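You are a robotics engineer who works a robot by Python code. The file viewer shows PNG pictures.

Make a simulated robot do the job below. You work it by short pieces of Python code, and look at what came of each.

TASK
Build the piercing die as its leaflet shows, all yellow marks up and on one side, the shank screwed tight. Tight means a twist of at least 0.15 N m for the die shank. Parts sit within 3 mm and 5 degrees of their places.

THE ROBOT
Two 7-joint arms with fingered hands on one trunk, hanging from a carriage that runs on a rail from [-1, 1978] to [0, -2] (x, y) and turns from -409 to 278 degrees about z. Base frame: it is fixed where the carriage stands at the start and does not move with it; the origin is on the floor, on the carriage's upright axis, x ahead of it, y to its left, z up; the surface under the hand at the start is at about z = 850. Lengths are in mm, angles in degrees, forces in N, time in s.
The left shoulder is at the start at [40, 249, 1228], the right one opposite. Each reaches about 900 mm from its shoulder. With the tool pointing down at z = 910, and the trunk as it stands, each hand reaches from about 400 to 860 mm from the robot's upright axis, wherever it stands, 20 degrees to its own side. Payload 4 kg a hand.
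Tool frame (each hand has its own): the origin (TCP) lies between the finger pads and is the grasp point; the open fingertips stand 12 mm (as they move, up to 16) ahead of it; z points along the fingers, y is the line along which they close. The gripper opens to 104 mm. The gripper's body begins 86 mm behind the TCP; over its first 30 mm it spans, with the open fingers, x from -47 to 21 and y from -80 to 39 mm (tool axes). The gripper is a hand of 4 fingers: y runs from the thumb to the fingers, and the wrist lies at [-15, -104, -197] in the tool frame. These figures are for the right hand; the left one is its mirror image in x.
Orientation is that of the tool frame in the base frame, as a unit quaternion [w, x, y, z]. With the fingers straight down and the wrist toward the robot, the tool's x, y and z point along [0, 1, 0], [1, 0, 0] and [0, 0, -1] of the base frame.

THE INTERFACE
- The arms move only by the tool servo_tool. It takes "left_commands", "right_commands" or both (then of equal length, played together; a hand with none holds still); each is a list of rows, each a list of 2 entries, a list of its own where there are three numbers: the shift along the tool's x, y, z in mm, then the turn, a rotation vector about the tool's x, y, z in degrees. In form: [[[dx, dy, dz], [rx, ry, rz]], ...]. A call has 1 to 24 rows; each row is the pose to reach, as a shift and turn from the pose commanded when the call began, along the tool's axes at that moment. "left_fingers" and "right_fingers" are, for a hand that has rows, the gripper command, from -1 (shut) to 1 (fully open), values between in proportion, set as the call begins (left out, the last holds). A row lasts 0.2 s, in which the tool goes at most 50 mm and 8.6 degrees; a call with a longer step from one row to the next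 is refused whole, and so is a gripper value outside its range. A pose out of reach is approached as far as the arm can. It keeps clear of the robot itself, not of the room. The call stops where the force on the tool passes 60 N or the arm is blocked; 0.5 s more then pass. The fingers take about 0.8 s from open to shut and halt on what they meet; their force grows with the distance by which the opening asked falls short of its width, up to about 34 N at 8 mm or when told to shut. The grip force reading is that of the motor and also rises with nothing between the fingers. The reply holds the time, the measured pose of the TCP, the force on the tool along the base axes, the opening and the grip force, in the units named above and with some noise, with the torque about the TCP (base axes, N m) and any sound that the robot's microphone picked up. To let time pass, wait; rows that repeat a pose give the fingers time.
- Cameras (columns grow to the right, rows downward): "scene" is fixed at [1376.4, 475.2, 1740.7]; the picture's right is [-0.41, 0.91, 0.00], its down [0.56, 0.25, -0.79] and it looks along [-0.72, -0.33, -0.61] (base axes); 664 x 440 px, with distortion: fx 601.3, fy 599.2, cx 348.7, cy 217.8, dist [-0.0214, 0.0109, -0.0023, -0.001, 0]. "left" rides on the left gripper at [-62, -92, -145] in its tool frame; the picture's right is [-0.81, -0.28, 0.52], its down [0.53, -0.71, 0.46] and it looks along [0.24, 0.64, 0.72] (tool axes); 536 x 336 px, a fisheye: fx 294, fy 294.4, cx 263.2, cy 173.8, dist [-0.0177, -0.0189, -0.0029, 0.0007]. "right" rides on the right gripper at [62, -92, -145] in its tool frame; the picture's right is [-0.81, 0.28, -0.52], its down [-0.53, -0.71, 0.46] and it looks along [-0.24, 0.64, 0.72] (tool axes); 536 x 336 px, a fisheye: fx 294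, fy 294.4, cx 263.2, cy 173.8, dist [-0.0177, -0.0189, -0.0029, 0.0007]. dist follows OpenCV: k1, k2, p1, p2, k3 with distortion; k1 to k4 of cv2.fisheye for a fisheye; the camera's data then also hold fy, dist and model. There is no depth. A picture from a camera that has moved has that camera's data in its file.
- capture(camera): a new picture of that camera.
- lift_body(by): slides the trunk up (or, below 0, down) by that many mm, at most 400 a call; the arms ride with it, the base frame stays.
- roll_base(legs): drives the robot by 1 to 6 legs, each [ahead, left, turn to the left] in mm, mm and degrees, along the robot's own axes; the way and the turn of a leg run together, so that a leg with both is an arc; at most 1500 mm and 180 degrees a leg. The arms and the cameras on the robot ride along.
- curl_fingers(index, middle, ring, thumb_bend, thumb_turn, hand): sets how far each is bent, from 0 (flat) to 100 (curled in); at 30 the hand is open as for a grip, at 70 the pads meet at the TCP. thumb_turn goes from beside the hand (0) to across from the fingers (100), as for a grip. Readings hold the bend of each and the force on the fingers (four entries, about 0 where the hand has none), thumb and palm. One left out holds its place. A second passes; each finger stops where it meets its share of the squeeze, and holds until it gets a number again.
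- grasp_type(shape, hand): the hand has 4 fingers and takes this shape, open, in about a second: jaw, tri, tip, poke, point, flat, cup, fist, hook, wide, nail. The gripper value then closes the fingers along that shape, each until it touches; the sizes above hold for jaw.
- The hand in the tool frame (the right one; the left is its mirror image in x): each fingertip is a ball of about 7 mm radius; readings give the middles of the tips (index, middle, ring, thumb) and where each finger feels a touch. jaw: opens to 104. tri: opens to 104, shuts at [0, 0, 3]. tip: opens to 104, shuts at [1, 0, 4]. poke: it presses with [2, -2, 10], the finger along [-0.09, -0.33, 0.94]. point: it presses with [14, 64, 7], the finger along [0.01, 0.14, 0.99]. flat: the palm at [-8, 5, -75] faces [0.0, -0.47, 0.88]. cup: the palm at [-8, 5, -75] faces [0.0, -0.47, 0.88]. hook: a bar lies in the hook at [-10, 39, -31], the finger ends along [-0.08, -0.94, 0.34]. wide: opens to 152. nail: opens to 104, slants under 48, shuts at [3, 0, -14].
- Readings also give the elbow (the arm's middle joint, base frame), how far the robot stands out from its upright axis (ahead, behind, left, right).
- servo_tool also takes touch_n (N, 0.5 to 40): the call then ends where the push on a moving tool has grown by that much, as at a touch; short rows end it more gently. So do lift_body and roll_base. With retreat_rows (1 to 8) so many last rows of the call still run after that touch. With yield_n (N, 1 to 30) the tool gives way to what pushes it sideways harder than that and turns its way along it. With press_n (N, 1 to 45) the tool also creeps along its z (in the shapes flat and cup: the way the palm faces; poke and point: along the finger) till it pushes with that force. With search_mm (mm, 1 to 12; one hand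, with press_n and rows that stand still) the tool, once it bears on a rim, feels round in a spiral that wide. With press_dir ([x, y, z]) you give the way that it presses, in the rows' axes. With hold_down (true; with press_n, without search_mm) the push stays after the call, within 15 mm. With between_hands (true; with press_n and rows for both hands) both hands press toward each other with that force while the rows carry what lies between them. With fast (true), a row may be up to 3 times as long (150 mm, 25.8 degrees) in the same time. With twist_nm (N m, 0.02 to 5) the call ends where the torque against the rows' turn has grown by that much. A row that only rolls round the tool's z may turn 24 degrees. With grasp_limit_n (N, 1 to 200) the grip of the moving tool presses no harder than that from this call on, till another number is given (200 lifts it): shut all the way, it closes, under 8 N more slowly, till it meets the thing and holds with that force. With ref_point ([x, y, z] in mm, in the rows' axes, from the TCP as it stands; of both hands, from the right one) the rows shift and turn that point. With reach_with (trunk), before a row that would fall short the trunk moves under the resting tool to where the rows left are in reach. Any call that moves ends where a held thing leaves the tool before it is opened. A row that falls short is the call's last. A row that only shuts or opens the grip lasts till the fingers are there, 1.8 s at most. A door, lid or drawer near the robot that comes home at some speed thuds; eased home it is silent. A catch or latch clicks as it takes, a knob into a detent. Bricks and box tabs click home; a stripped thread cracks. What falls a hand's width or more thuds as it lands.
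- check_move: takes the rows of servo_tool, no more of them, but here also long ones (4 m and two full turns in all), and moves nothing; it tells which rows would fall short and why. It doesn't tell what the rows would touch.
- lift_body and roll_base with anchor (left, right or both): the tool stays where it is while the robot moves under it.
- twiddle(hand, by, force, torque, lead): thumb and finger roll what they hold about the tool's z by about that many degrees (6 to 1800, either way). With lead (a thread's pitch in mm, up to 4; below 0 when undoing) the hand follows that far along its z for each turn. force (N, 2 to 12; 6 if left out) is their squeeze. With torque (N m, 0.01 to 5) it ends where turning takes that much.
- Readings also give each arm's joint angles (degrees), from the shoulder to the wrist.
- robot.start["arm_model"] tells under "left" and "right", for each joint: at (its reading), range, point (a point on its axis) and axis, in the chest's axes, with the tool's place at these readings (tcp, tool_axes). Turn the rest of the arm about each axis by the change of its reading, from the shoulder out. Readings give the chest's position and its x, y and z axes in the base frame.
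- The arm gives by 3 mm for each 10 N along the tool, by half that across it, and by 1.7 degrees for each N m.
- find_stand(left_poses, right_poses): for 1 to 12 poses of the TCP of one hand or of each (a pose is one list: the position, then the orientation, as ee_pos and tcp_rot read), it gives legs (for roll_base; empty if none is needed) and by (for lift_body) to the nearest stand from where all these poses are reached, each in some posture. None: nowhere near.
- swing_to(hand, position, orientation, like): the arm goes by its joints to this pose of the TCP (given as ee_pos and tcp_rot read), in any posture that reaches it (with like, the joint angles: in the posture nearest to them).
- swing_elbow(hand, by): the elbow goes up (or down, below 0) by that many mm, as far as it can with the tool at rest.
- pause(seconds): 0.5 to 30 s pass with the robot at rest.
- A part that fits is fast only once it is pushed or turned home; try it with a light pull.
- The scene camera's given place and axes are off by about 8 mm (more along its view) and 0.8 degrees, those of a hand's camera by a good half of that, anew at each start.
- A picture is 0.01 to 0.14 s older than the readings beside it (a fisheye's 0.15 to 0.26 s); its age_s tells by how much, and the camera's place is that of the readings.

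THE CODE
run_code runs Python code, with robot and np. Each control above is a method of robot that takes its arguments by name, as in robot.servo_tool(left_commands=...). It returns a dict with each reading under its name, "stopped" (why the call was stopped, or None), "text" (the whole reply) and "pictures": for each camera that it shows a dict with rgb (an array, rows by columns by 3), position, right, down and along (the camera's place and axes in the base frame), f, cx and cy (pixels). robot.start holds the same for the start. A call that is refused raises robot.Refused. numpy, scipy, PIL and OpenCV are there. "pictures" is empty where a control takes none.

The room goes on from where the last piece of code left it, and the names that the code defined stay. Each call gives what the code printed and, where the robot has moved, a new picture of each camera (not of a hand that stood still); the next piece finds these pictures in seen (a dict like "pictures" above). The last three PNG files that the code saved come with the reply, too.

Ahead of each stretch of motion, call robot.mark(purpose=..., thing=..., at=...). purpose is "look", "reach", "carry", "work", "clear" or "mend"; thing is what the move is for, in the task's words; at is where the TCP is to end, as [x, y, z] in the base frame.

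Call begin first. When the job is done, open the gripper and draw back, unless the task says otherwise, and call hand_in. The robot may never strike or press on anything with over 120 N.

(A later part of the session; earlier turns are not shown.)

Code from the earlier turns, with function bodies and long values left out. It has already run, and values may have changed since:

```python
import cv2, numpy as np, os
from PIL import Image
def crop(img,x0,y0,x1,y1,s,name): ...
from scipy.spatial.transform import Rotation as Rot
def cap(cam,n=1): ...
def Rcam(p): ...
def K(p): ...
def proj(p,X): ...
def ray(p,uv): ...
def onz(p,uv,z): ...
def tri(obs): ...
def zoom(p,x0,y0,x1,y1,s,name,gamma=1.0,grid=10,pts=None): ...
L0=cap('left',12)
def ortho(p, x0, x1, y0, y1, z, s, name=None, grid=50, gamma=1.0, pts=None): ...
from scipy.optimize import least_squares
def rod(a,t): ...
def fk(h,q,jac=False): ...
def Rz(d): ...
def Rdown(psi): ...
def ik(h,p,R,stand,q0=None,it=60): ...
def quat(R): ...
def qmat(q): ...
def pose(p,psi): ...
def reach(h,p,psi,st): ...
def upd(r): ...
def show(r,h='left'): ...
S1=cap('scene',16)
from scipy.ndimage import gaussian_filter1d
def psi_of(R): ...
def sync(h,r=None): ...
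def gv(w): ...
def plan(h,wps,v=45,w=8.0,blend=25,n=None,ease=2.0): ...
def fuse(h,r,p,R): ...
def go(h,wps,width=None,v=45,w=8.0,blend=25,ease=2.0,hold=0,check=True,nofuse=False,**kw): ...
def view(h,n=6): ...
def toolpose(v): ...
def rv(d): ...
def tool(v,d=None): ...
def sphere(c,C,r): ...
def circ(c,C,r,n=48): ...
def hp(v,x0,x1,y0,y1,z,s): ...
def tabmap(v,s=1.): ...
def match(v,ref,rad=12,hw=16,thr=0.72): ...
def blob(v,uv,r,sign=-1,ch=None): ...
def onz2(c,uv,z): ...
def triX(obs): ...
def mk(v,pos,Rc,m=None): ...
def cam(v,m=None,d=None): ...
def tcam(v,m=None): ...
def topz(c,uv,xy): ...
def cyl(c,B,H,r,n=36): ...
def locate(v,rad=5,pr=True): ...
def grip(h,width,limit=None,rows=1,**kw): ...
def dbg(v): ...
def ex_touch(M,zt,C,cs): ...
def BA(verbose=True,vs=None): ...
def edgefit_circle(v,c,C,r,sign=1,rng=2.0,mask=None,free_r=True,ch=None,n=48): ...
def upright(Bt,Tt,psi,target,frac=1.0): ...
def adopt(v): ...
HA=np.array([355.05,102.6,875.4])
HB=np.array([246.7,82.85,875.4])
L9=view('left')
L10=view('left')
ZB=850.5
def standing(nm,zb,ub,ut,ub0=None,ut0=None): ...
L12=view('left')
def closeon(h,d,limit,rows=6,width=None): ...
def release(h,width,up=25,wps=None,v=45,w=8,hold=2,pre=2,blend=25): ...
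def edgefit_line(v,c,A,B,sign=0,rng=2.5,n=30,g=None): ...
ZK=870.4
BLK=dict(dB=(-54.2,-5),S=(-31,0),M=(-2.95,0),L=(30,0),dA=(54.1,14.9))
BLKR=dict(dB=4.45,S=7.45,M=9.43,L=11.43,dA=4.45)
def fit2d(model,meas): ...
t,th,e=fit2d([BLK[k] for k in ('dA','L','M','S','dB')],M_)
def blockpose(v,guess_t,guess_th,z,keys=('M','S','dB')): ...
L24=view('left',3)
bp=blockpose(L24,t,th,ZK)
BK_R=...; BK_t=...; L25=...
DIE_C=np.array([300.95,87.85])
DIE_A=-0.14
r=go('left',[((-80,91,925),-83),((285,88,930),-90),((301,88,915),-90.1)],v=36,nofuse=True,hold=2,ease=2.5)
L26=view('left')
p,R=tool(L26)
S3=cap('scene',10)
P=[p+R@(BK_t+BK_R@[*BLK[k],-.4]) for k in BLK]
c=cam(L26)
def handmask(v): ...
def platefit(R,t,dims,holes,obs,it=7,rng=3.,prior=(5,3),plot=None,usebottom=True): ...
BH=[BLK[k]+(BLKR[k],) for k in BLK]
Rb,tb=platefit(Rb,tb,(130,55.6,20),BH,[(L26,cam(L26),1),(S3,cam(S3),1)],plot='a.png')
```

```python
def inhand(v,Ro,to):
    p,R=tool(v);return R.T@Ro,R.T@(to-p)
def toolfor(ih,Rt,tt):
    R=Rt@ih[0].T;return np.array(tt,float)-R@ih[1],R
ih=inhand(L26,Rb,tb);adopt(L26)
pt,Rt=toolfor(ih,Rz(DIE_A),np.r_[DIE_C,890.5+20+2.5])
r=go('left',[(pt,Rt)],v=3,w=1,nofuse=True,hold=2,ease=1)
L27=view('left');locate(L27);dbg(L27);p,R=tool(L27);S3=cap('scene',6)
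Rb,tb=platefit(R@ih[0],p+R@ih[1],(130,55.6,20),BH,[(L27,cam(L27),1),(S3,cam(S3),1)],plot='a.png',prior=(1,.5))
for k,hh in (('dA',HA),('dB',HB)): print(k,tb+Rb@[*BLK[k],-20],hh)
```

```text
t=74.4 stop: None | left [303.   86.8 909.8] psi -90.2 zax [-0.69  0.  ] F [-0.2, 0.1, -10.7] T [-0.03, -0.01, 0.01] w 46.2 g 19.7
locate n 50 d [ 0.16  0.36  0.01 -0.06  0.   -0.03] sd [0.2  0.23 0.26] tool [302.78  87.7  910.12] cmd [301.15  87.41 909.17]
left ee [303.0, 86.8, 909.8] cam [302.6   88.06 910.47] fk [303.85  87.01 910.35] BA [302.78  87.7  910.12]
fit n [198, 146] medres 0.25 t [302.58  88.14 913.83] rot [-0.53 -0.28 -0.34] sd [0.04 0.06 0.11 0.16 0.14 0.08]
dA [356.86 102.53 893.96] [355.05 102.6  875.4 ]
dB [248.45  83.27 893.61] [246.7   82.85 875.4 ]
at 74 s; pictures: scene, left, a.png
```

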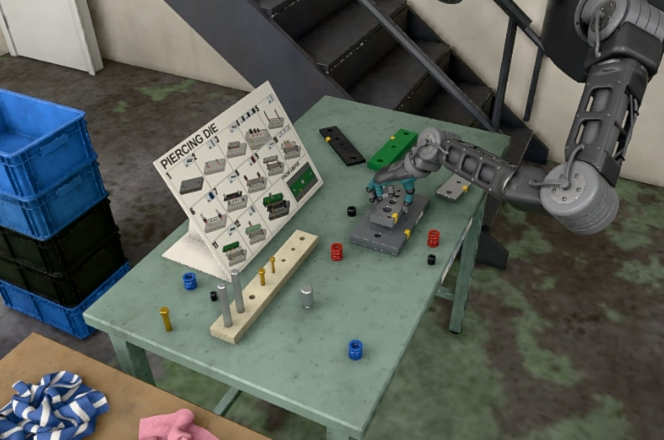

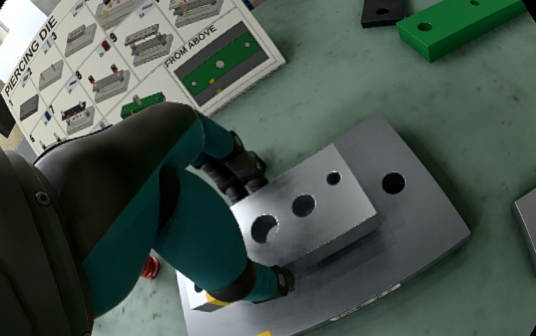

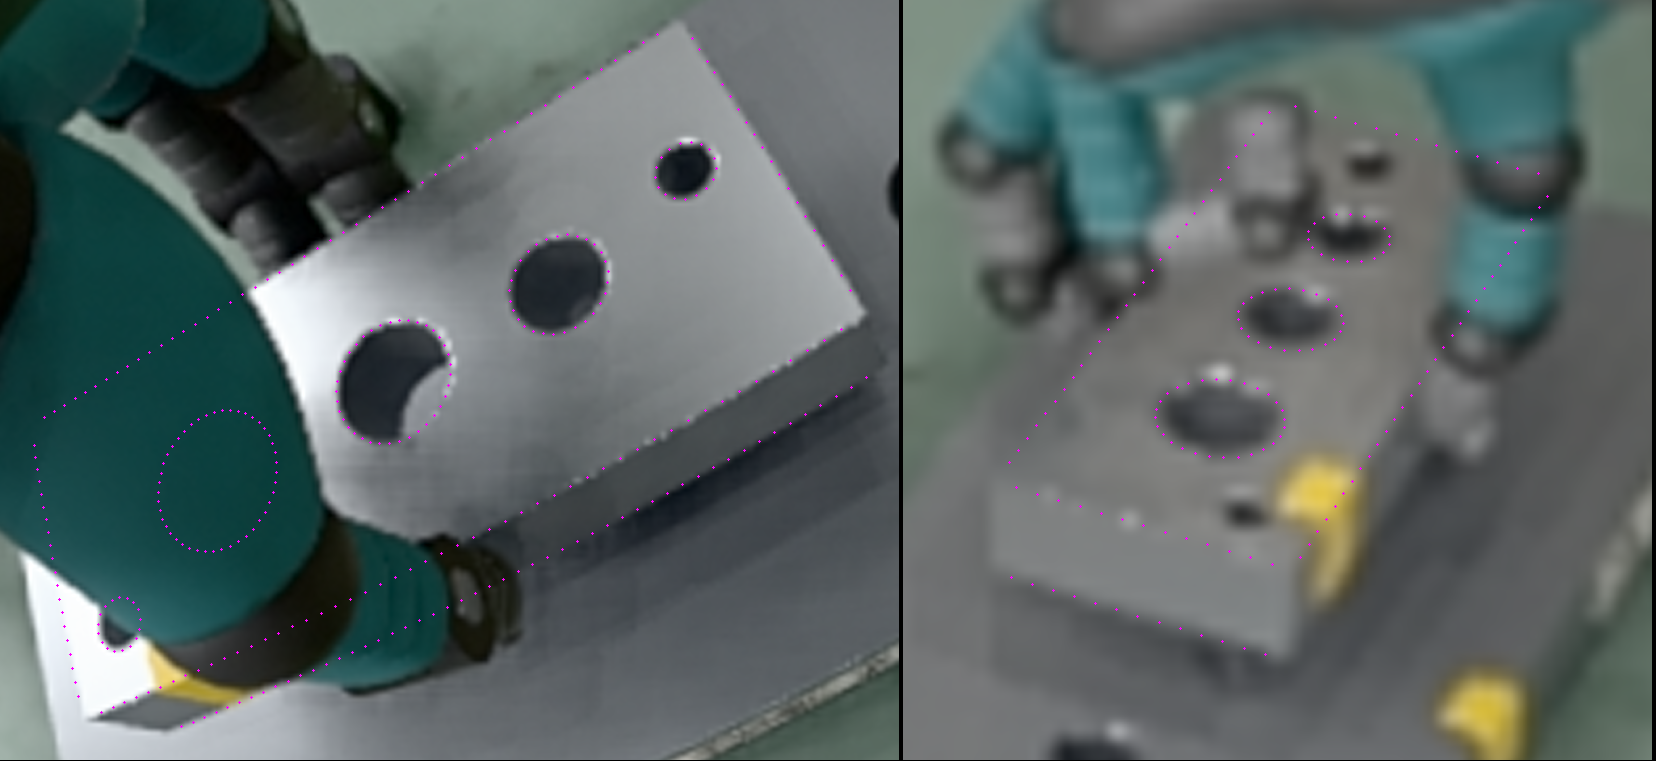

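```python
ih=inhand(L27,Rb,tb);adopt(L27)
p,R=tool(L27);d=np.array([-1.6,-0.15,0])
r=go('left',[(p+d+[0,0,-1],R),(p+d+[0,0,-21],R)],v=3,blend=.5,touch_n=5,nofuse=True,hold=1,ease=1.5)
print(r['left_fingertips'],r.get('left_touch'),r['left_finger forces'])
L28=view('left');locate(L28);p,R=tool(L28);S3=cap('scene',6)
Rb,tb=platefit(R@ih[0],p+R@ih[1],(130,55.6,20),BH,[(L28,cam(L28),1),(S3,cam(S3),1)],plot='a.png',prior=(2,2))
for k,hh in (('dA',HA),('dB',HB)): print(k,tb+Rb@[*BLK[k],-20],hh)
```

```text
t=76.9 stop: stopped in row 10 (left hand): the force on the tool changed by as much as was asked; the commanded pose now lies on the row's line, as far along as the tool got | left [299.8  87.  892. ] psi -90.3 zax [-0.92  0.23] F [-0.3, 0.5, -8.3] T [0.0, 0.01, 0.01] w 46.2 g 19.9
[[-7.9, 32.2, 3.7], [8.5, 32.6, 3.5], [24.8, -4.4, -65.3], [-0.5, -32.7, 2.9]] [[-7.5, 28.1, 4.4], [8.1, 28.4, 4.5], None, [-0.6, -27.6, 3.0]] [9.7, 9.6, 0.0, 0.1, 20.0, 0.1]
locate n 50 d [ 0.77  0.72 -0.94  0.01  0.03  0.02] sd [0.19 0.24 0.25] tool [300.34  87.98 891.17] cmd [299.8  87.  892. ]
fit n [182, 147] medres 0.26 t [300.14  88.62 895.17] rot [ 0.05  0.41 -0.46] sd [0.04 0.08 0.13 0.17 0.18 0.1 ]
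dA [354.22 103.1  874.79] [355.05 102.6  875.4 ]
dB [245.76  84.08 875.55] [246.7   82.85 875.4 ]
at 77 s; pictures: scene, left, a.png
```

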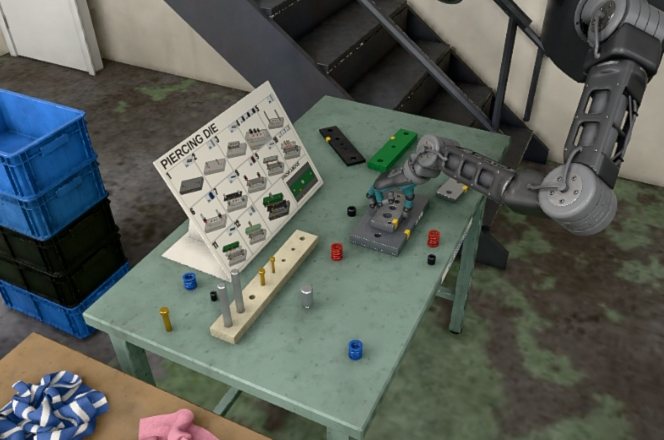

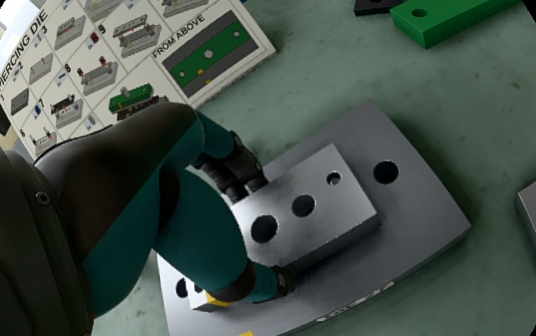

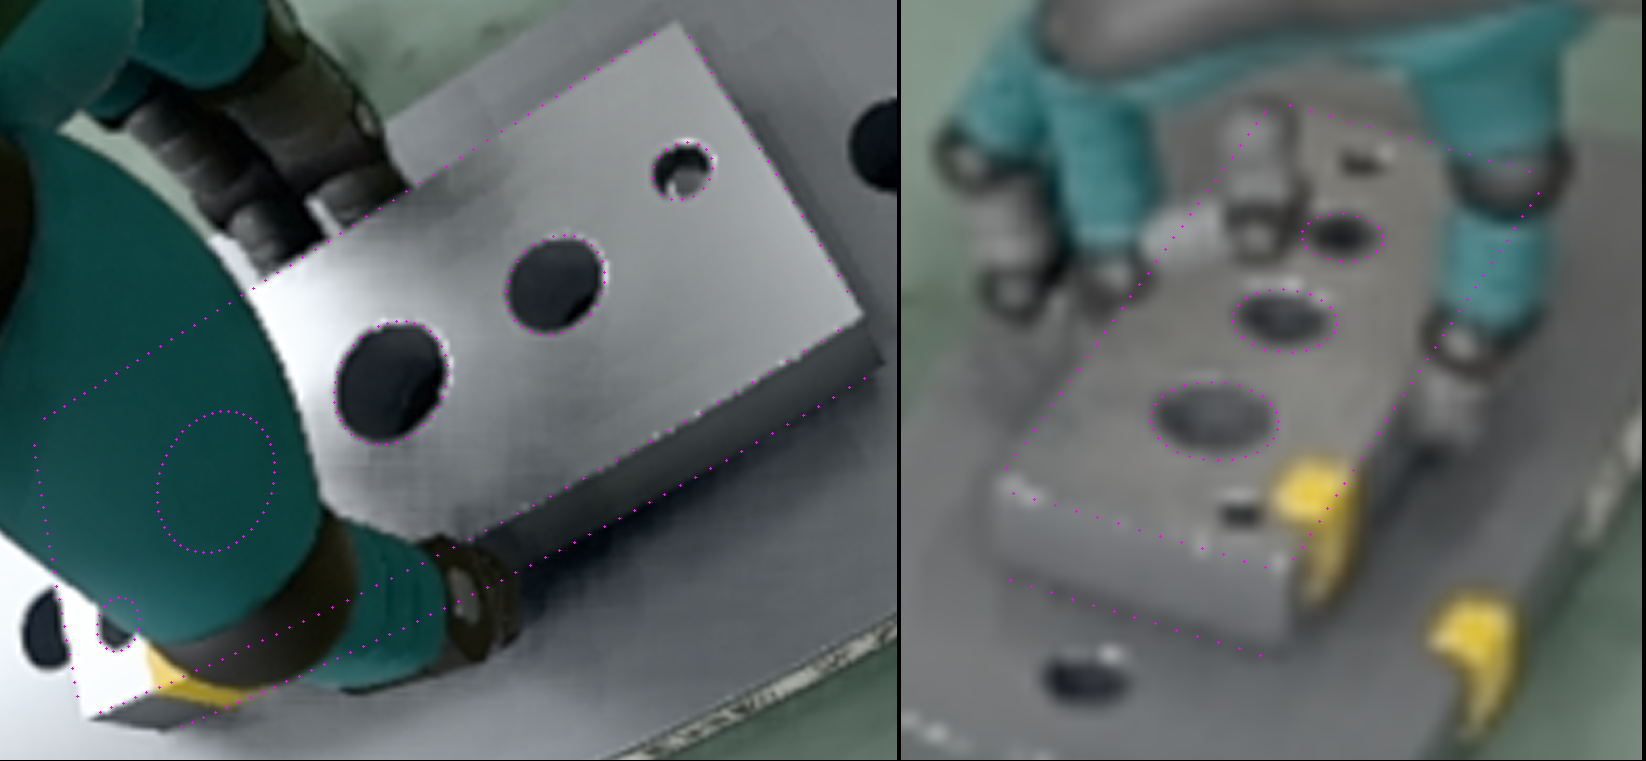

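```python
ims=[]
for v,X,hw in ((L9,(318,-10,860),22),(L10,(318,-10,860),22),(L12,(318,-10,860),22),(L12,(699.5,-149,860),22),(S1,(318,-10,860),10),(S1,(398,222,860),10),(S1,(699.5,-149,860),10),(L0,(699.5,-149,860),10)):
    u=np.round(proj(cam(v),X));ims.append(zoom(v,u[0]-hw,u[1]-hw,u[0]+hw,u[1]+hw,200/hw,None,gamma=.55,grid=5 if hw<15 else 10)[:399,:399])
Image.fromarray(np.vstack([np.hstack(ims[:4]),np.hstack(ims[4:])])).save('a.png')
```

```text
at 77 s; pictures: a.png
```

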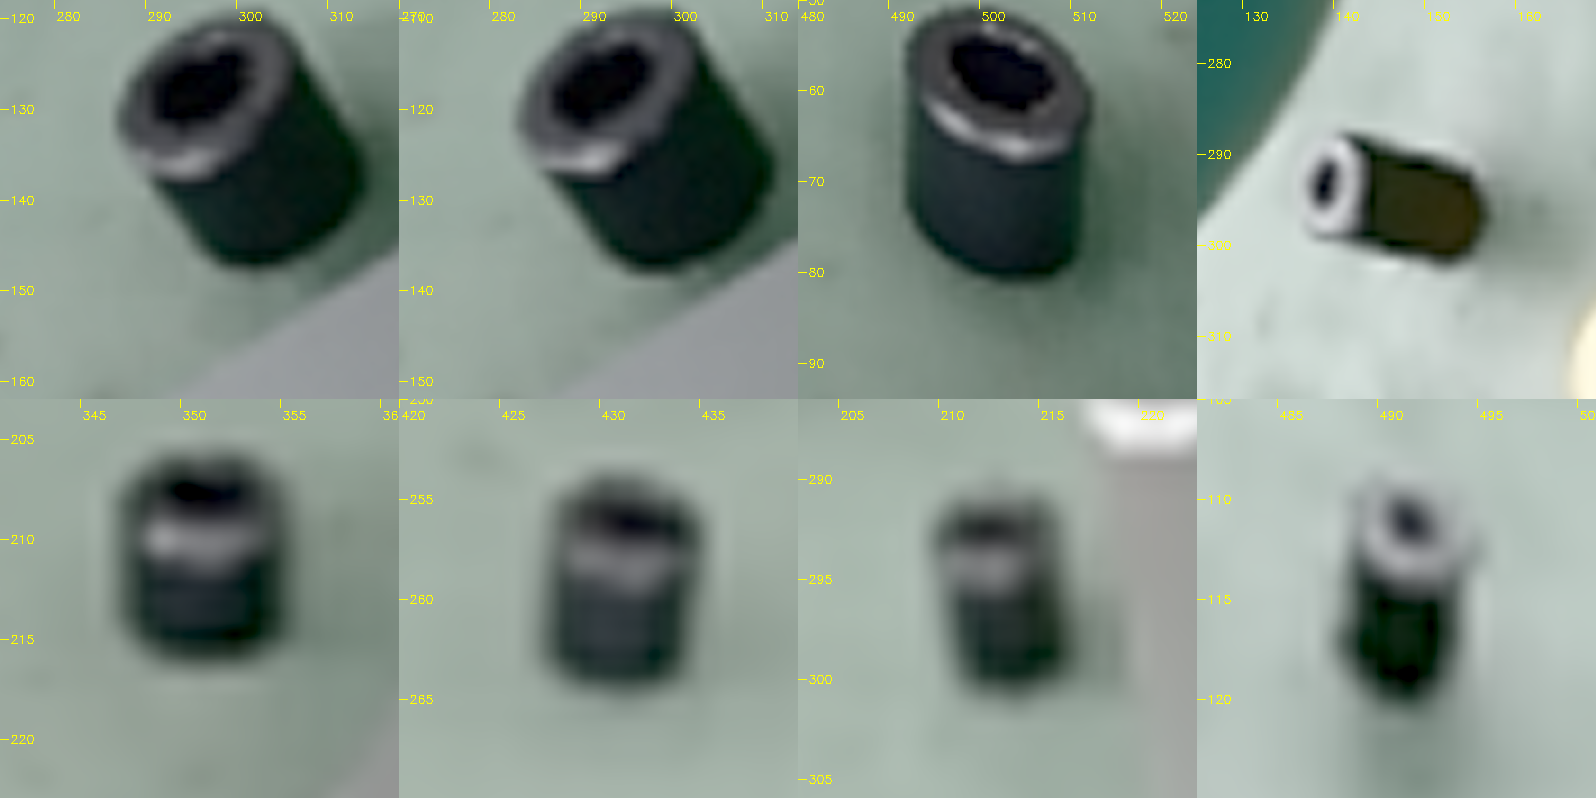

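```python
def cylpts(c,B,T_,r,ch=0.6):
    """outline as (angle, level, tangent kind) so that it can be re-evaluated"""
    a=(T_-B)/np.linalg.norm(T_-B);d=c['position']-(B+T_)/2;s=np.cross(a,d);s/=np.linalg.norm(s);f=np.cross(s,a)  # f: toward camera
    th=np.radians(np.arange(8,175,11.))[:,None];l=np.linspace(.1,.9,9)[:,None]
    near=np.cos(th)*s+np.sin(th)*f;far=np.cos(th)*s-np.sin(th)*f
    P=np.vstack([B+(r-ch*.3)*near+a*ch*.6,T_+(r-ch*.3)*far-a*ch*.6,B+l*(T_-B)+r*s,B+l*(T_-B)-r*s])
    tn=-np.sin(th)*s+np.cos(th)*f;tf=-np.sin(th)*s-np.cos(th)*f
    Tg=np.vstack([tn,tf,np.tile(a,(18,1))]);kind=np.r_[np.zeros(len(th)),np.ones(len(th)),np.full(18,2)]
    return P,Tg,kind
def cylfit(B,T_,r,obs,sig=(3,3,.1,.3,.3,2,2),rng=2.5,plot=None,skip=(),bore=None,pr=True):
    """params: dB(3), d tilt of top (2, mm), d length, d r"""
    B=np.array(B,float);T_=np.array(T_,float);x=np.zeros(7);a0=T_-B;L0_=np.linalg.norm(a0)
    def mod(x):
        a=a0+[x[3],x[4],0];a=a/np.linalg.norm(a)*(L0_+x[5]);return B+x[:3],B+x[:3]+a,r+x[6]
    def pts(c,b,t,rr):
        P,Tg,kind=cylpts(c,b,t,rr)
        if bore:
            a=(t-b)/np.linalg.norm(t-b);s=np.cross(a,[1,0,0]);s/=np.linalg.norm(s);f=np.cross(s,a);th=np.radians(np.arange(0,360,15.))[:,None]
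            P=np.vstack([P,t-.3*a+bore*(np.cos(th)*s+np.sin(th)*f)]);Tg=np.vstack([Tg,-np.sin(th)*s+np.cos(th)*f]);kind=np.r_[kind,np.full(len(th),3)]
        return P,Tg,kind
    D=[(v,c,handmask(v),(v['rgbf']/255)**1.6) for v,c in obs]
    for k in range(6):
        b,t,rr=mod(x);meas=[]
        for v,c,m,img in D:
            P,Tg,kind=pts(c,b,t,rr);uv=proj(c,P);tg=proj(c,P+.1*Tg)-uv;tg/=np.linalg.norm(tg,axis=1)[:,None];nn=np.c_[tg[:,1],-tg[:,0]]
            rg=(rng if k<2 else 1.3) if v['model']=='fisheye' else 1.3
            s=np.linspace(-rg,rg,25);q=uv[:,None]+s[None,:,None]*nn[:,None]
            I=gaussian_filter1d(cv2.remap(img,q[...,0].astype(np.float32),q[...,1].astype(np.float32),cv2.INTER_CUBIC),1.5,axis=1,mode='nearest')
            G=np.linalg.norm(np.gradient(I,axis=1),axis=2)/(s[1]-s[0]);j=G.argmax(1);gm=G.max(1)
            ui=np.clip(np.round(uv).astype(int),0,[m.shape[1]-1,m.shape[0]-1])
            ok=(j>1)&(j<23)&(gm>0.02)&(m[ui[:,1],ui[:,0]]==0)&~np.isin(kind,skip)
            if v['model']!='fisheye': ok&=kind!=3
            meas.append((c,ok*np.minimum(1,gm/0.08),nn,uv+s[j][:,None]*nn))
        def res(x):
            b,t,rr=mod(x)
            return np.concatenate([w*((proj(c,pts(c,b,t,rr)[0])-q)*nn).sum(1)/0.35 for c,w,nn,q in meas]+[x/sig*1.0])
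        s_=least_squares(res,x,loss='soft_l1',f_scale=1.0);x=s_.x
    b,t,rr=mod(x)
    if pr: print('cyl n',[int((m[1]>0).sum()) for m in meas],'B',b,'T',t,'r %.2f len %.2f'%(rr,np.linalg.norm(t-b)),'sd',np.sqrt(np.diag(np.linalg.inv(s_.jac.T@s_.jac))))
    if plot:
        ims=[]
        for v,c,m,img in D:
            uv=proj(c,pts(c,b,t,rr)[0]);mid=(uv.min(0)+uv.max(0))/2;hw=(uv.max(0)-uv.min(0)).max()/2*1.5+2;n=min(600,1600//len(D))
            ims.append(zoom(v,mid[0]-hw,mid[1]-hw,mid[0]+hw,mid[1]+hw,(n+1)/2/hw,None,gamma=.6,pts=uv,grid=5 if hw<25 else 10)[:n,:n])
        Image.fromarray(np.hstack(ims)).save(plot)
    return b,t,rr
def stand(xy,H,r,vs,plot=None,z=ZB,**kw):
    return cylfit(np.r_[xy,z],np.r_[xy,z+H],r,[(v,cam(v)) for v in vs],plot=plot,**kw)
g=onz(cam(L9),(296.8,127.5),870.4);print(g)
BTL=stand(g[:2],20,11,[L9,L10,L12,S1],'a.png',sig=(3,3,.1,.05,.05,2,2))
g=onz(cam(S1),(431.5,256.5),870.4);print(g)
BTM=stand(g[:2],20,9,[S1],'b.png',sig=(3,3,.1,.05,.05,.2,2))
BTS=stand((699.6,-149.4),20,7,[L12,L0,S1],'c.png',sig=(3,3,.1,.05,.05,2,2))
```

```text
[310.32 -12.13 870.4 ]
cyl n [50, 50, 50, 50] B [310.63 -12.93 850.62] T [310.62 -12.94 870.07] r 10.91 len 19.45 sd [0.06 0.08 0.11 0.05 0.05 0.16 0.05]
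[397.62 223.89 870.4 ]
cyl n [50] B [396.04 223.33 850.5 ] T [396.04 223.33 870.41] r 8.71 len 19.91 sd [0.33 0.17 0.1  0.05 0.05 0.22 0.14]
cyl n [50, 50, 50] B [ 699.45 -149.13  850.54] T [ 699.44 -149.13  868.11] r 6.91 len 17.56 sd [0.1  0.11 0.1  0.05 0.05 0.23 0.07]
at 77 s; pictures: a.png, b.png, c.png
```

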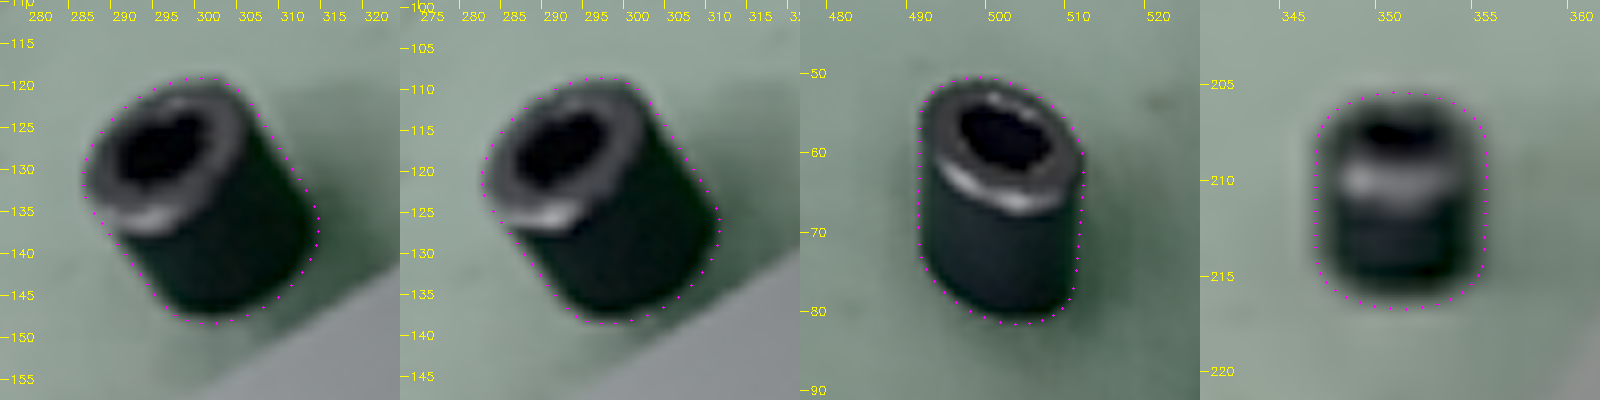

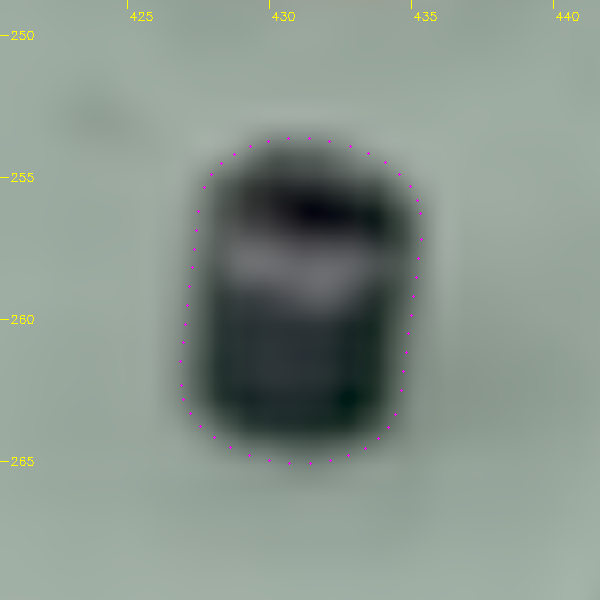

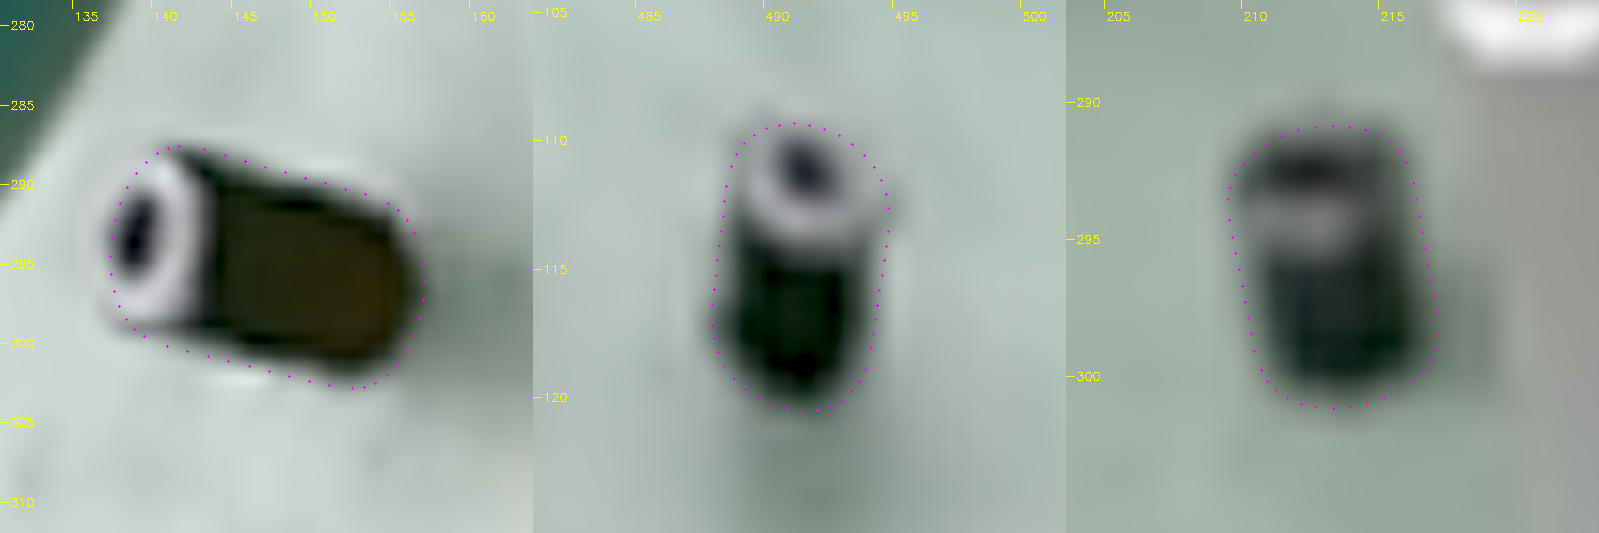

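```python
robot.mark(purpose='clear',thing='die block',at=[300,88,920])
adopt(L28)
r=release('left',70,up=28,v=16,hold=0)
robot.mark(purpose='reach',thing='large die button',at=[310.6,-11.7,869.5])
r=go('left',[((303,70,925),-90),((310.6,-11.7,920),-90),((310.6,-11.7,885),-90)],v=32,width=38,nofuse=True,hold=2,blend=20)
print(r['left_fingertips'])
L29=view('left');locate(L29);dbg(L29);S3=cap('scene',8)
b=stand(BTL[0][:2],20,11,[L29],'a.png',sig=(3,3,.1,.05,.05,.2,.2))
Rb,tb=platefit(Rz(DIE_A),np.r_[DIE_C,895.4],(130,55.6,20),BH,[(S3,cam(S3),1)],prior=(1,.3))
```

```text
t=79.3 stop: None | left [302.1  87.8 919.1] psi -90.3 zax [-0.92  0.23] F [-0.2, -0.7, -0.4] T [0.02, -0.02, -0.02] w 72.6 g 0.0
t=81.3 stop: None | left [309.6 -11.3 884.4] psi -90.3 zax [ 0.23 -0.  ] F [0.4, -0.1, -0.5] T [-0.01, -0.01, -0.03] w 37.0 g 0.0
[[-8.5, 26.2, 4.1], [9.3, 26.5, 4.5], [24.4, -6.9, -55.9], [0.5, -27.5, 2.7]]
locate n 25 d [-0.01 -0.55  0.94 -0.03  0.03  0.  ] sd [0.2  0.37 0.41] tool [309.35 -12.08 885.95] cmd [310.6 -11.7 885. ]
left ee [309.6, -11.3, 884.4] cam [309.23 -11.87 885.75] fk [310.   -12.51 886.4 ] BA [309.35 -12.08 885.95]
cyl n [40] B [310.48 -12.88 850.5 ] T [310.48 -12.88 870.45] r 10.95 len 19.95 sd [0.11 0.13 0.1  0.05 0.05 0.19 0.06]
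fit n [170] medres 0.15 t [300.32  88.41 895.68] rot [ 0.01 -0.1  -0.22] sd [0.97 0.36 0.76 0.25 0.19 0.17]
at 81 s; pictures: scene, left, a.png
```

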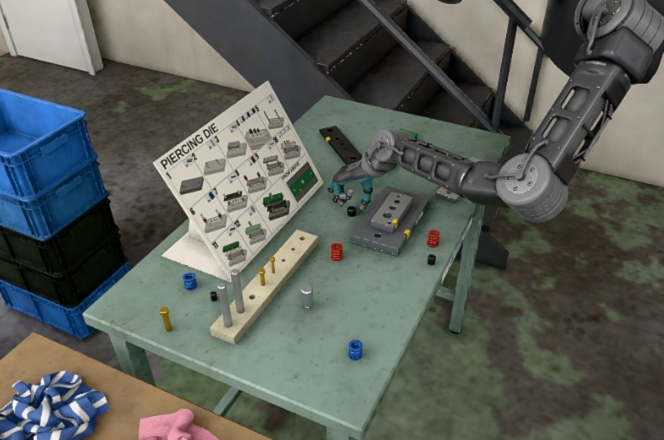

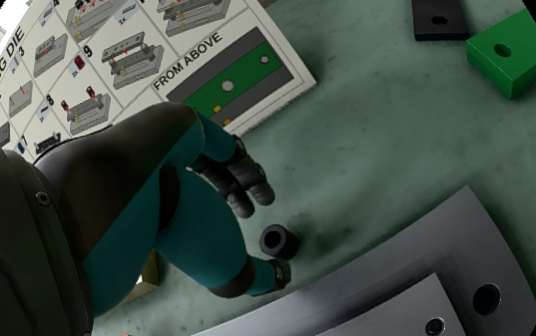

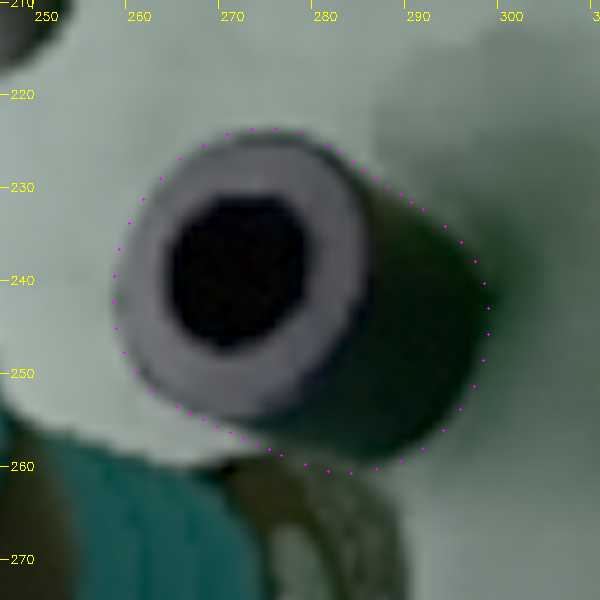

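```python
adopt(L29)
r=go('left',[((310.5,-11.7,869.3),-90)],v=8,nofuse=True,width=32)
r=grip('left',None,limit=8);print(r.get('left_touch'))
ff=r['left_finger forces']
if min(ff[0],ff[1],ff[4])>0.8:
    L30=view('left');locate(L30)
    b,t_,rr=stand(b[0][:2],20,11,[L30],'a.png',sig=(3,3,.5,.5,.5,.2,.2),bore=6.2)
    p,R=tool(L30);Bt,Tt=R.T@(b-p),R.T@(t_-p);print(Bt,Tt)
    robot.mark(purpose='carry',thing='large die button',at=[330.4,89.5,908])
    adopt(L30)
    r=go('left',[(p+[0,0,62],-90),((330.4,89.5,934),-90),((330.4,89.5,919.5),-90)],v=25,nofuse=True,hold=2,blend=14)
    print(r['left_fingertips'],r.get('left_touch'),r['left_finger forces'])
    L31=view('left');locate(L31);dbg(L31);S3=cap('scene',8);p,R=tool(L31)
    b,t_,rr=cylfit(p+R@Bt,p+R@Tt,11,[(L31,cam(L31)),(S3,cam(S3))],sig=(1,1,1,1,1,.2,.2),bore=6.2,plot='b.png')
    Rb,tb=platefit(Rb,tb,(130,55.6,20),BH,[(L31,cam(L31),1)],prior=(1,.1),plot='c.png');print('hole',tb+Rb@[30,0,0])
```

```text
t=82.8 stop: None | left [311.4 -12.  867.3] psi -89.9 zax [0.23 0.11] F [0.3, 0.3, -0.6] T [0.01, 0.0, 0.0] w 32.4 g 0.0
t=84.1 stop: None | left [311.4 -12.1 867.2] psi -89.9 zax [0.23 0.11] F [0.2, -0.1, 0.5] T [-0.02, 0.01, -0.03] w 15.3 g 5.8
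  tips [[-9.0, 13.4, 3.7], [8.2, 14.1, 3.1], [25.4, -7.0, -55.6], [-0.2, -16.2, 2.6]] ff [2.5, 0.8, 0.1, 0.1, 3.6, 0.0]
[[-7.5, 9.9, 4.7], [4.8, 8.4, 3.2], None, [-1.2, -10.3, 2.9]]
at 84 s; pictures: scene, left
```

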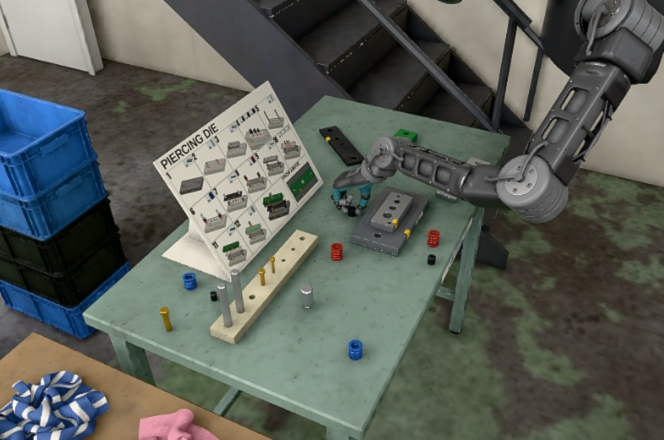

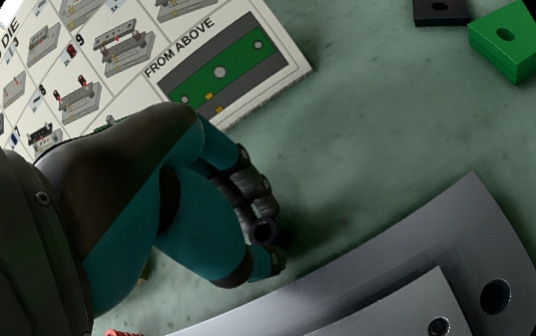

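```python
L30=view('left');locate(L30);dbg(L30)
b,t_,rr=stand(b[0][:2],20,11,[L30],'a.png',sig=(3,3,.5,.5,.5,.2,.2),bore=6.2)
p,R=tool(L30);Bt,Tt=R.T@(b-p),R.T@(t_-p);print(Bt,Tt)
robot.mark(purpose='carry',thing='large die button',at=[330.4,89.5,908])
adopt(L30)
r=go('left',[(p+[0,0,62],-90),((330.4,89.5,932),-90),((330.4,89.5,918.5),-90)],v=22,nofuse=True,hold=2,blend=14,ease=2.5)
print(r['left_fingertips'],r.get('left_touch'),r['left_finger forces'])
L31=view('left');locate(L31);dbg(L31);S3=cap('scene',8);p,R=tool(L31)
b,t_,rr=cylfit(p+R@Bt,p+R@Tt,11,[(L31,cam(L31)),(S3,cam(S3))],sig=(1,1,1,1,1,.2,.2),bore=6.2,plot='b.png')
Rb,tb=platefit(Rb,tb,(130,55.6,20),BH,[(L31,cam(L31),1)],prior=(1,.1),plot='c.png');print('hole',tb+Rb@[30,0,0])
```

```text
locate n 25 d [-0.13  0.35  0.32 -0.02  0.03  0.02] sd [0.19 0.36 0.41] tool [311.09 -12.43 868.9 ] cmd [310.5 -11.7 869.3]
left ee [311.4, -12.1, 867.2] cam [311.06 -13.49 869.97] fk [312.25 -11.91 868.75] BA [311.09 -12.43 868.9 ]
cyl n [22] B [310.56 -11.58 850.44] T [310.57 -11.52 870.44] r 10.74 len 19.99 sd [0.47 0.54 0.5  0.46 0.48 0.2  0.19]
[-0.57 -0.83 18.45] [-0.52 -0.92 -1.54]
t=87.0 stop: None | left [330.   90.3 917.4] psi -90.2 zax [-0.23 -0.23] F [-0.2, 0.0, -0.2] T [-0.01, -0.05, -0.02] w 14.8 g 7.4
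[[-9.0, 13.4, 3.7], [9.1, 12.6, 3.1], [25.0, -3.9, -66.8], [1.0, -15.1, 2.6]] [[-7.0, 10.2, 4.1], [6.2, 8.2, 3.1], None, [-0.4, -10.3, 2.6]] [4.9, 1.9, 0.1, 0.0, 6.4, 0.0]
locate n 64 d [ 0.22 -0.53  0.16  0.02 -0.01  0.06] sd [0.17 0.17 0.16] tool [329.96  89.77 917.98] cmd [330.4  89.5 918.5]
left ee [330.0, 90.3, 917.4] cam [329.55  90.38 918.22] fk [331.24  89.06 918.53] BA [329.96  89.77 917.98]
cyl n [50, 50] B [329.14  87.46 894.62] T [329.75  87.89 918.22] r 10.60 len 23.61 sd [0.22 0.4  0.47 0.28 0.44 0.68 0.14]
fit n [226] medres 0.23 t [299.78  88.56 895.23] rot [-0.18 -0.02 -0.21] sd [0.04 0.07 0.14 0.15 0.13 0.06]
hole [329.78  88.44 895.24]
at 87 s; pictures: scene, left, a.png, b.png, c.png
```

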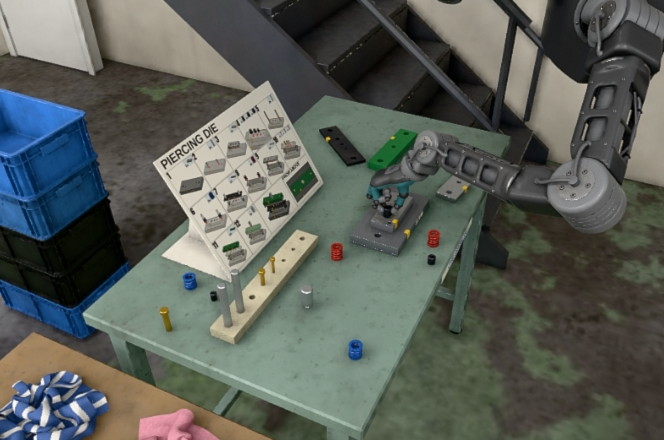

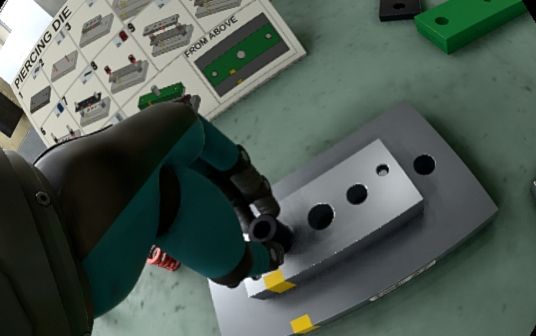

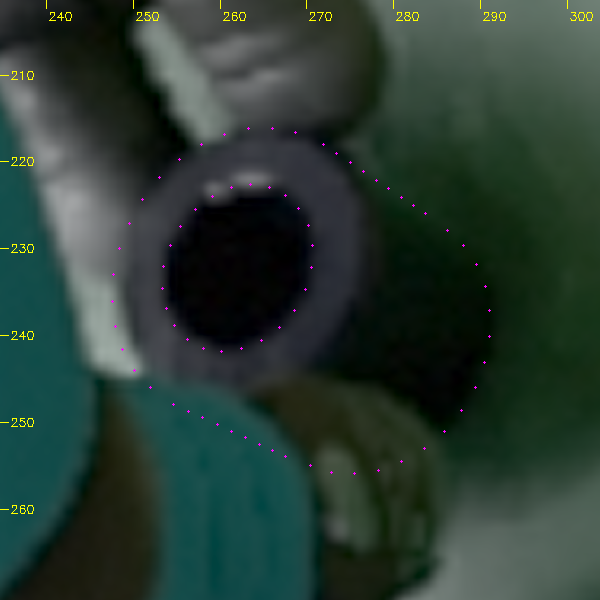

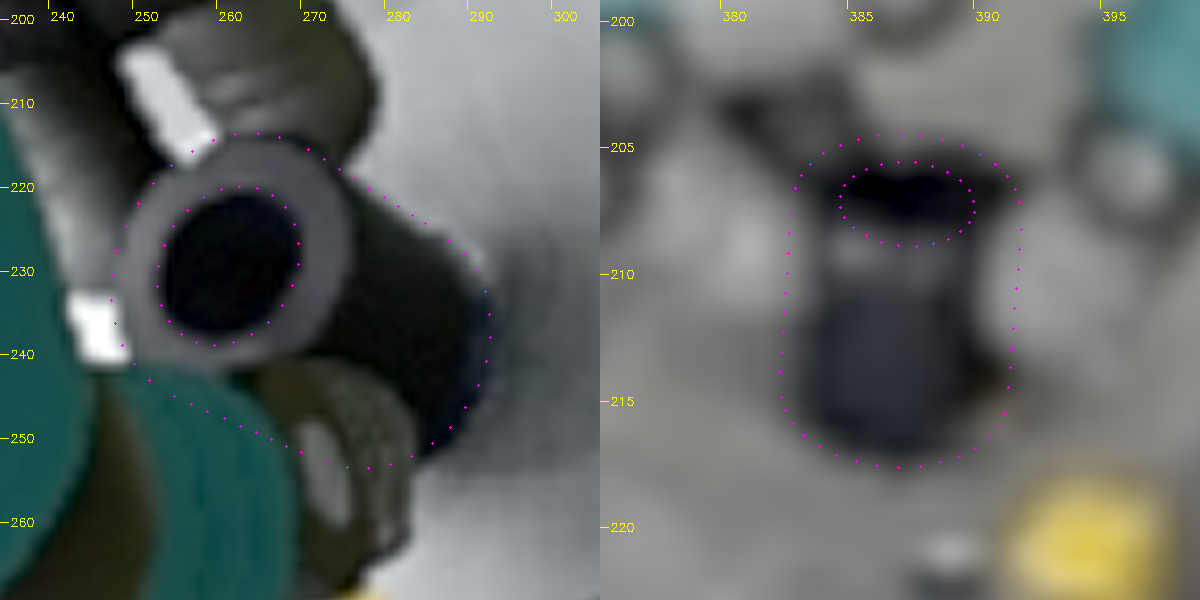

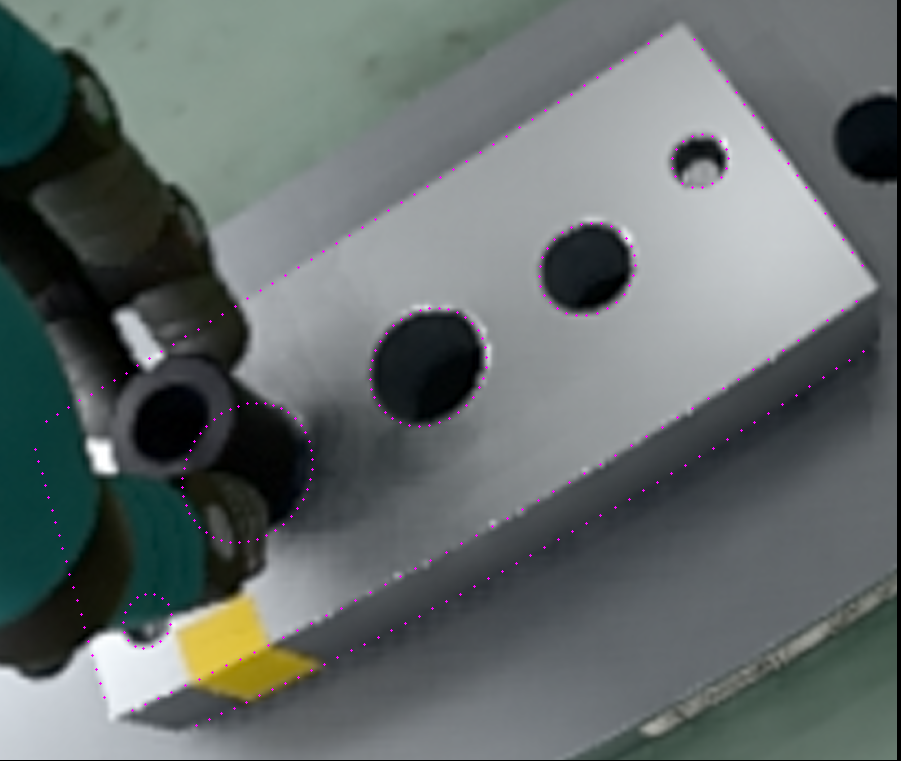

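```python
b,t_,rr=cylfit(p+R@Bt+[0,-1.5,0],p+R@Tt+[0,-1.5,0],10.8,[(L31,cam(L31))],sig=(2,2,.1,.6,.6,.05,.15),bore=5.9,plot='a.png',skip=(0,))
Bt,Tt=R.T@(b-p),R.T@(t_-p);print(Bt,Tt)
```

```text
cyl n [45] B [328.83  87.83 899.55] T [329.11  88.68 919.53] r 10.24 len 20.00 sd [0.27 0.59 0.1  0.36 0.62 0.05 0.16]
[-1.04  1.86 18.44] [-0.86  1.1  -1.54]
at 87 s; pictures: a.png
```

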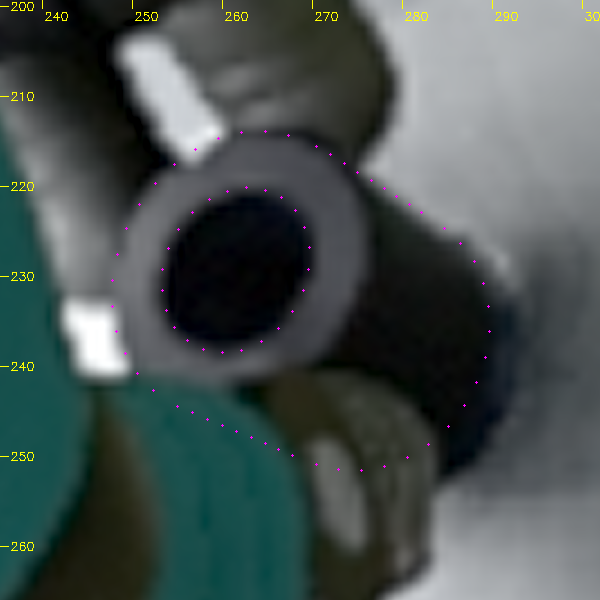

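```python
adopt(L31);d=np.array([0.7,0.2,0])
r=go('left',[(p+d+[0,0,-1.5],R),(np.r_[(p+d)[:2],908.2],R)],v=2.5,blend=.7,touch_n=3,nofuse=True,hold=1,ease=1.5)
print(r['left_fingertips'],r.get('left_touch'),r['left_finger forces'])
L32=view('left');locate(L32);p,R=tool(L32);print(p+R@Bt)
zoom(L32,230,195,310,270,10,'a.png',gamma=.6,pts=circ(cam(L32),tb+Rb@[30,0,0],11.5));
```

```text
t=88.6 stop: stopped in row 6 (left hand): the force on the tool changed by as much as was asked; the commanded pose now lies on the row's line, as far along as the tool got | left [331.   90.6 911.9] psi -90.2 zax [-0.23 -0.23] F [0.0, 0.2, -1.2] T [0.0, -0.03, -0.01] w 15.0 g 8.3
[[-8.8, 14.8, 3.6], [9.1, 12.6, 3.1], [25.0, -3.9, -66.8], [0.0, -14.8, 3.0]] [[-6.8, 10.0, 4.1], [5.0, 7.5, 3.7], None, [-1.9, -9.3, 2.3]] [5.5, 2.0, 0.0, 0.0, 6.9, 0.0]
locate n 66 d [ 1.03 -0.06  0.81  0.03  0.01  0.07] sd [0.17 0.17 0.16] tool [332.16  90.26 913.19] cmd [331.   90.6 911.9]
[331.02  88.34 894.75]
at 89 s; pictures: scene, left, a.png
```

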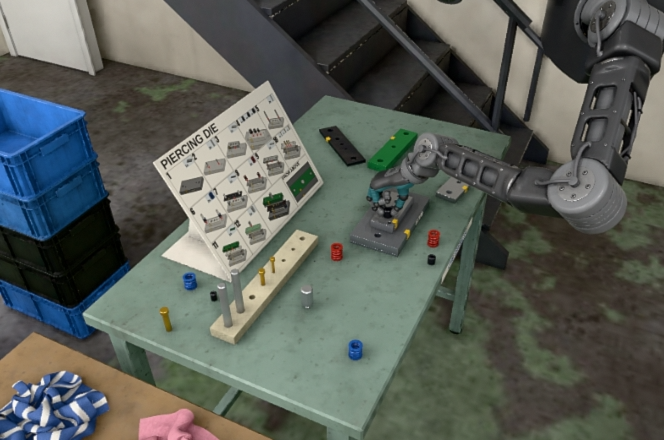

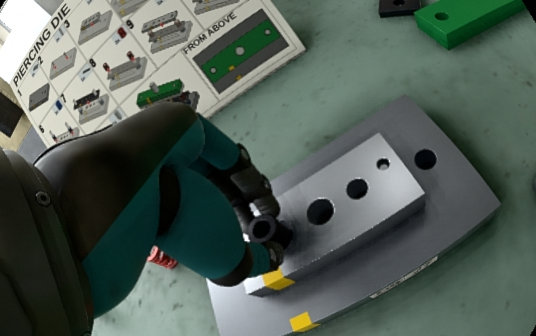

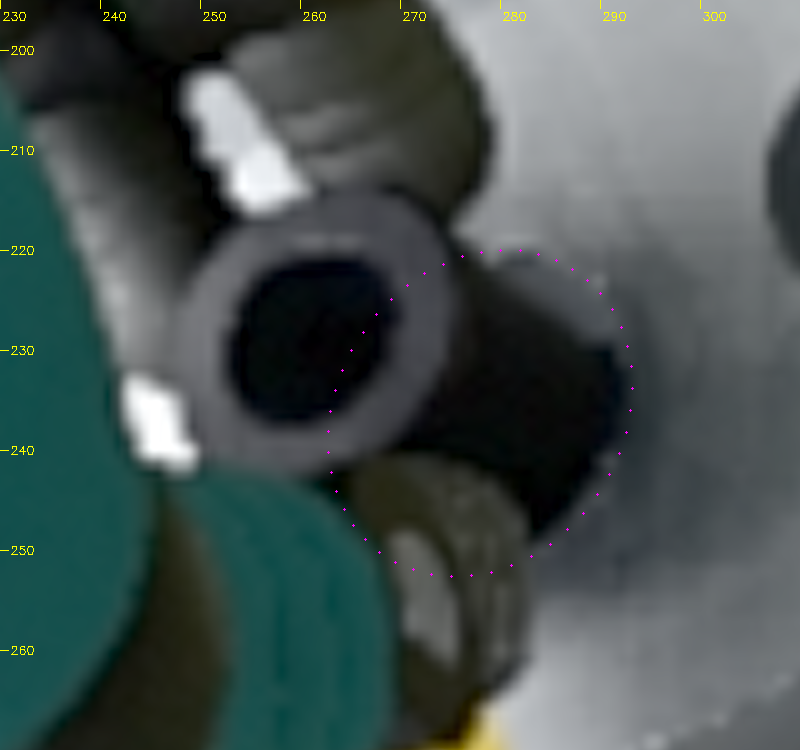

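```python
adopt(L32);d=np.array([-1.1,-0.7,0])
r=go('left',[(p+d,R),(np.r_[(p+d)[:2],908.2],R)],v=1.6,blend=.3,touch_n=4,nofuse=True,hold=1,ease=1)
print(r['left_fingertips'],r.get('left_touch'),r['left_finger forces'])
L33=view('left');locate(L33);p,R=tool(L33);print(p+R@Bt)
zoom(L33,230,195,310,270,10,'a.png',gamma=.6,pts=circ(cam(L33),tb+Rb@[30,0,0],11.5));
```

```text
t=90.0 stop: None | left [330.2  88.  907.7] psi -90.2 zax [-0.23 -0.23] F [-0.5, 0.2, -0.2] T [-0.01, 0.01, 0.0] w 15.0 g 7.1
[[-8.1, 14.9, 3.8], [7.9, 13.9, 2.9], [25.0, -3.9, -66.8], [0.0, -15.0, 2.8]] [[-6.9, 9.5, 3.7], [5.3, 9.1, 3.0], None, [-0.4, -8.3, 2.9]] [5.9, 3.2, 0.1, 0.1, 7.0, 0.1]
locate n 59 d [0.16 0.67 0.29 0.03 0.04 0.01] sd [0.18 0.2  0.19] tool [331.    89.06 908.36] cmd [331.06  89.56 908.2 ]
[329.86  87.13 889.93]
at 90 s; pictures: scene, left, a.png
```

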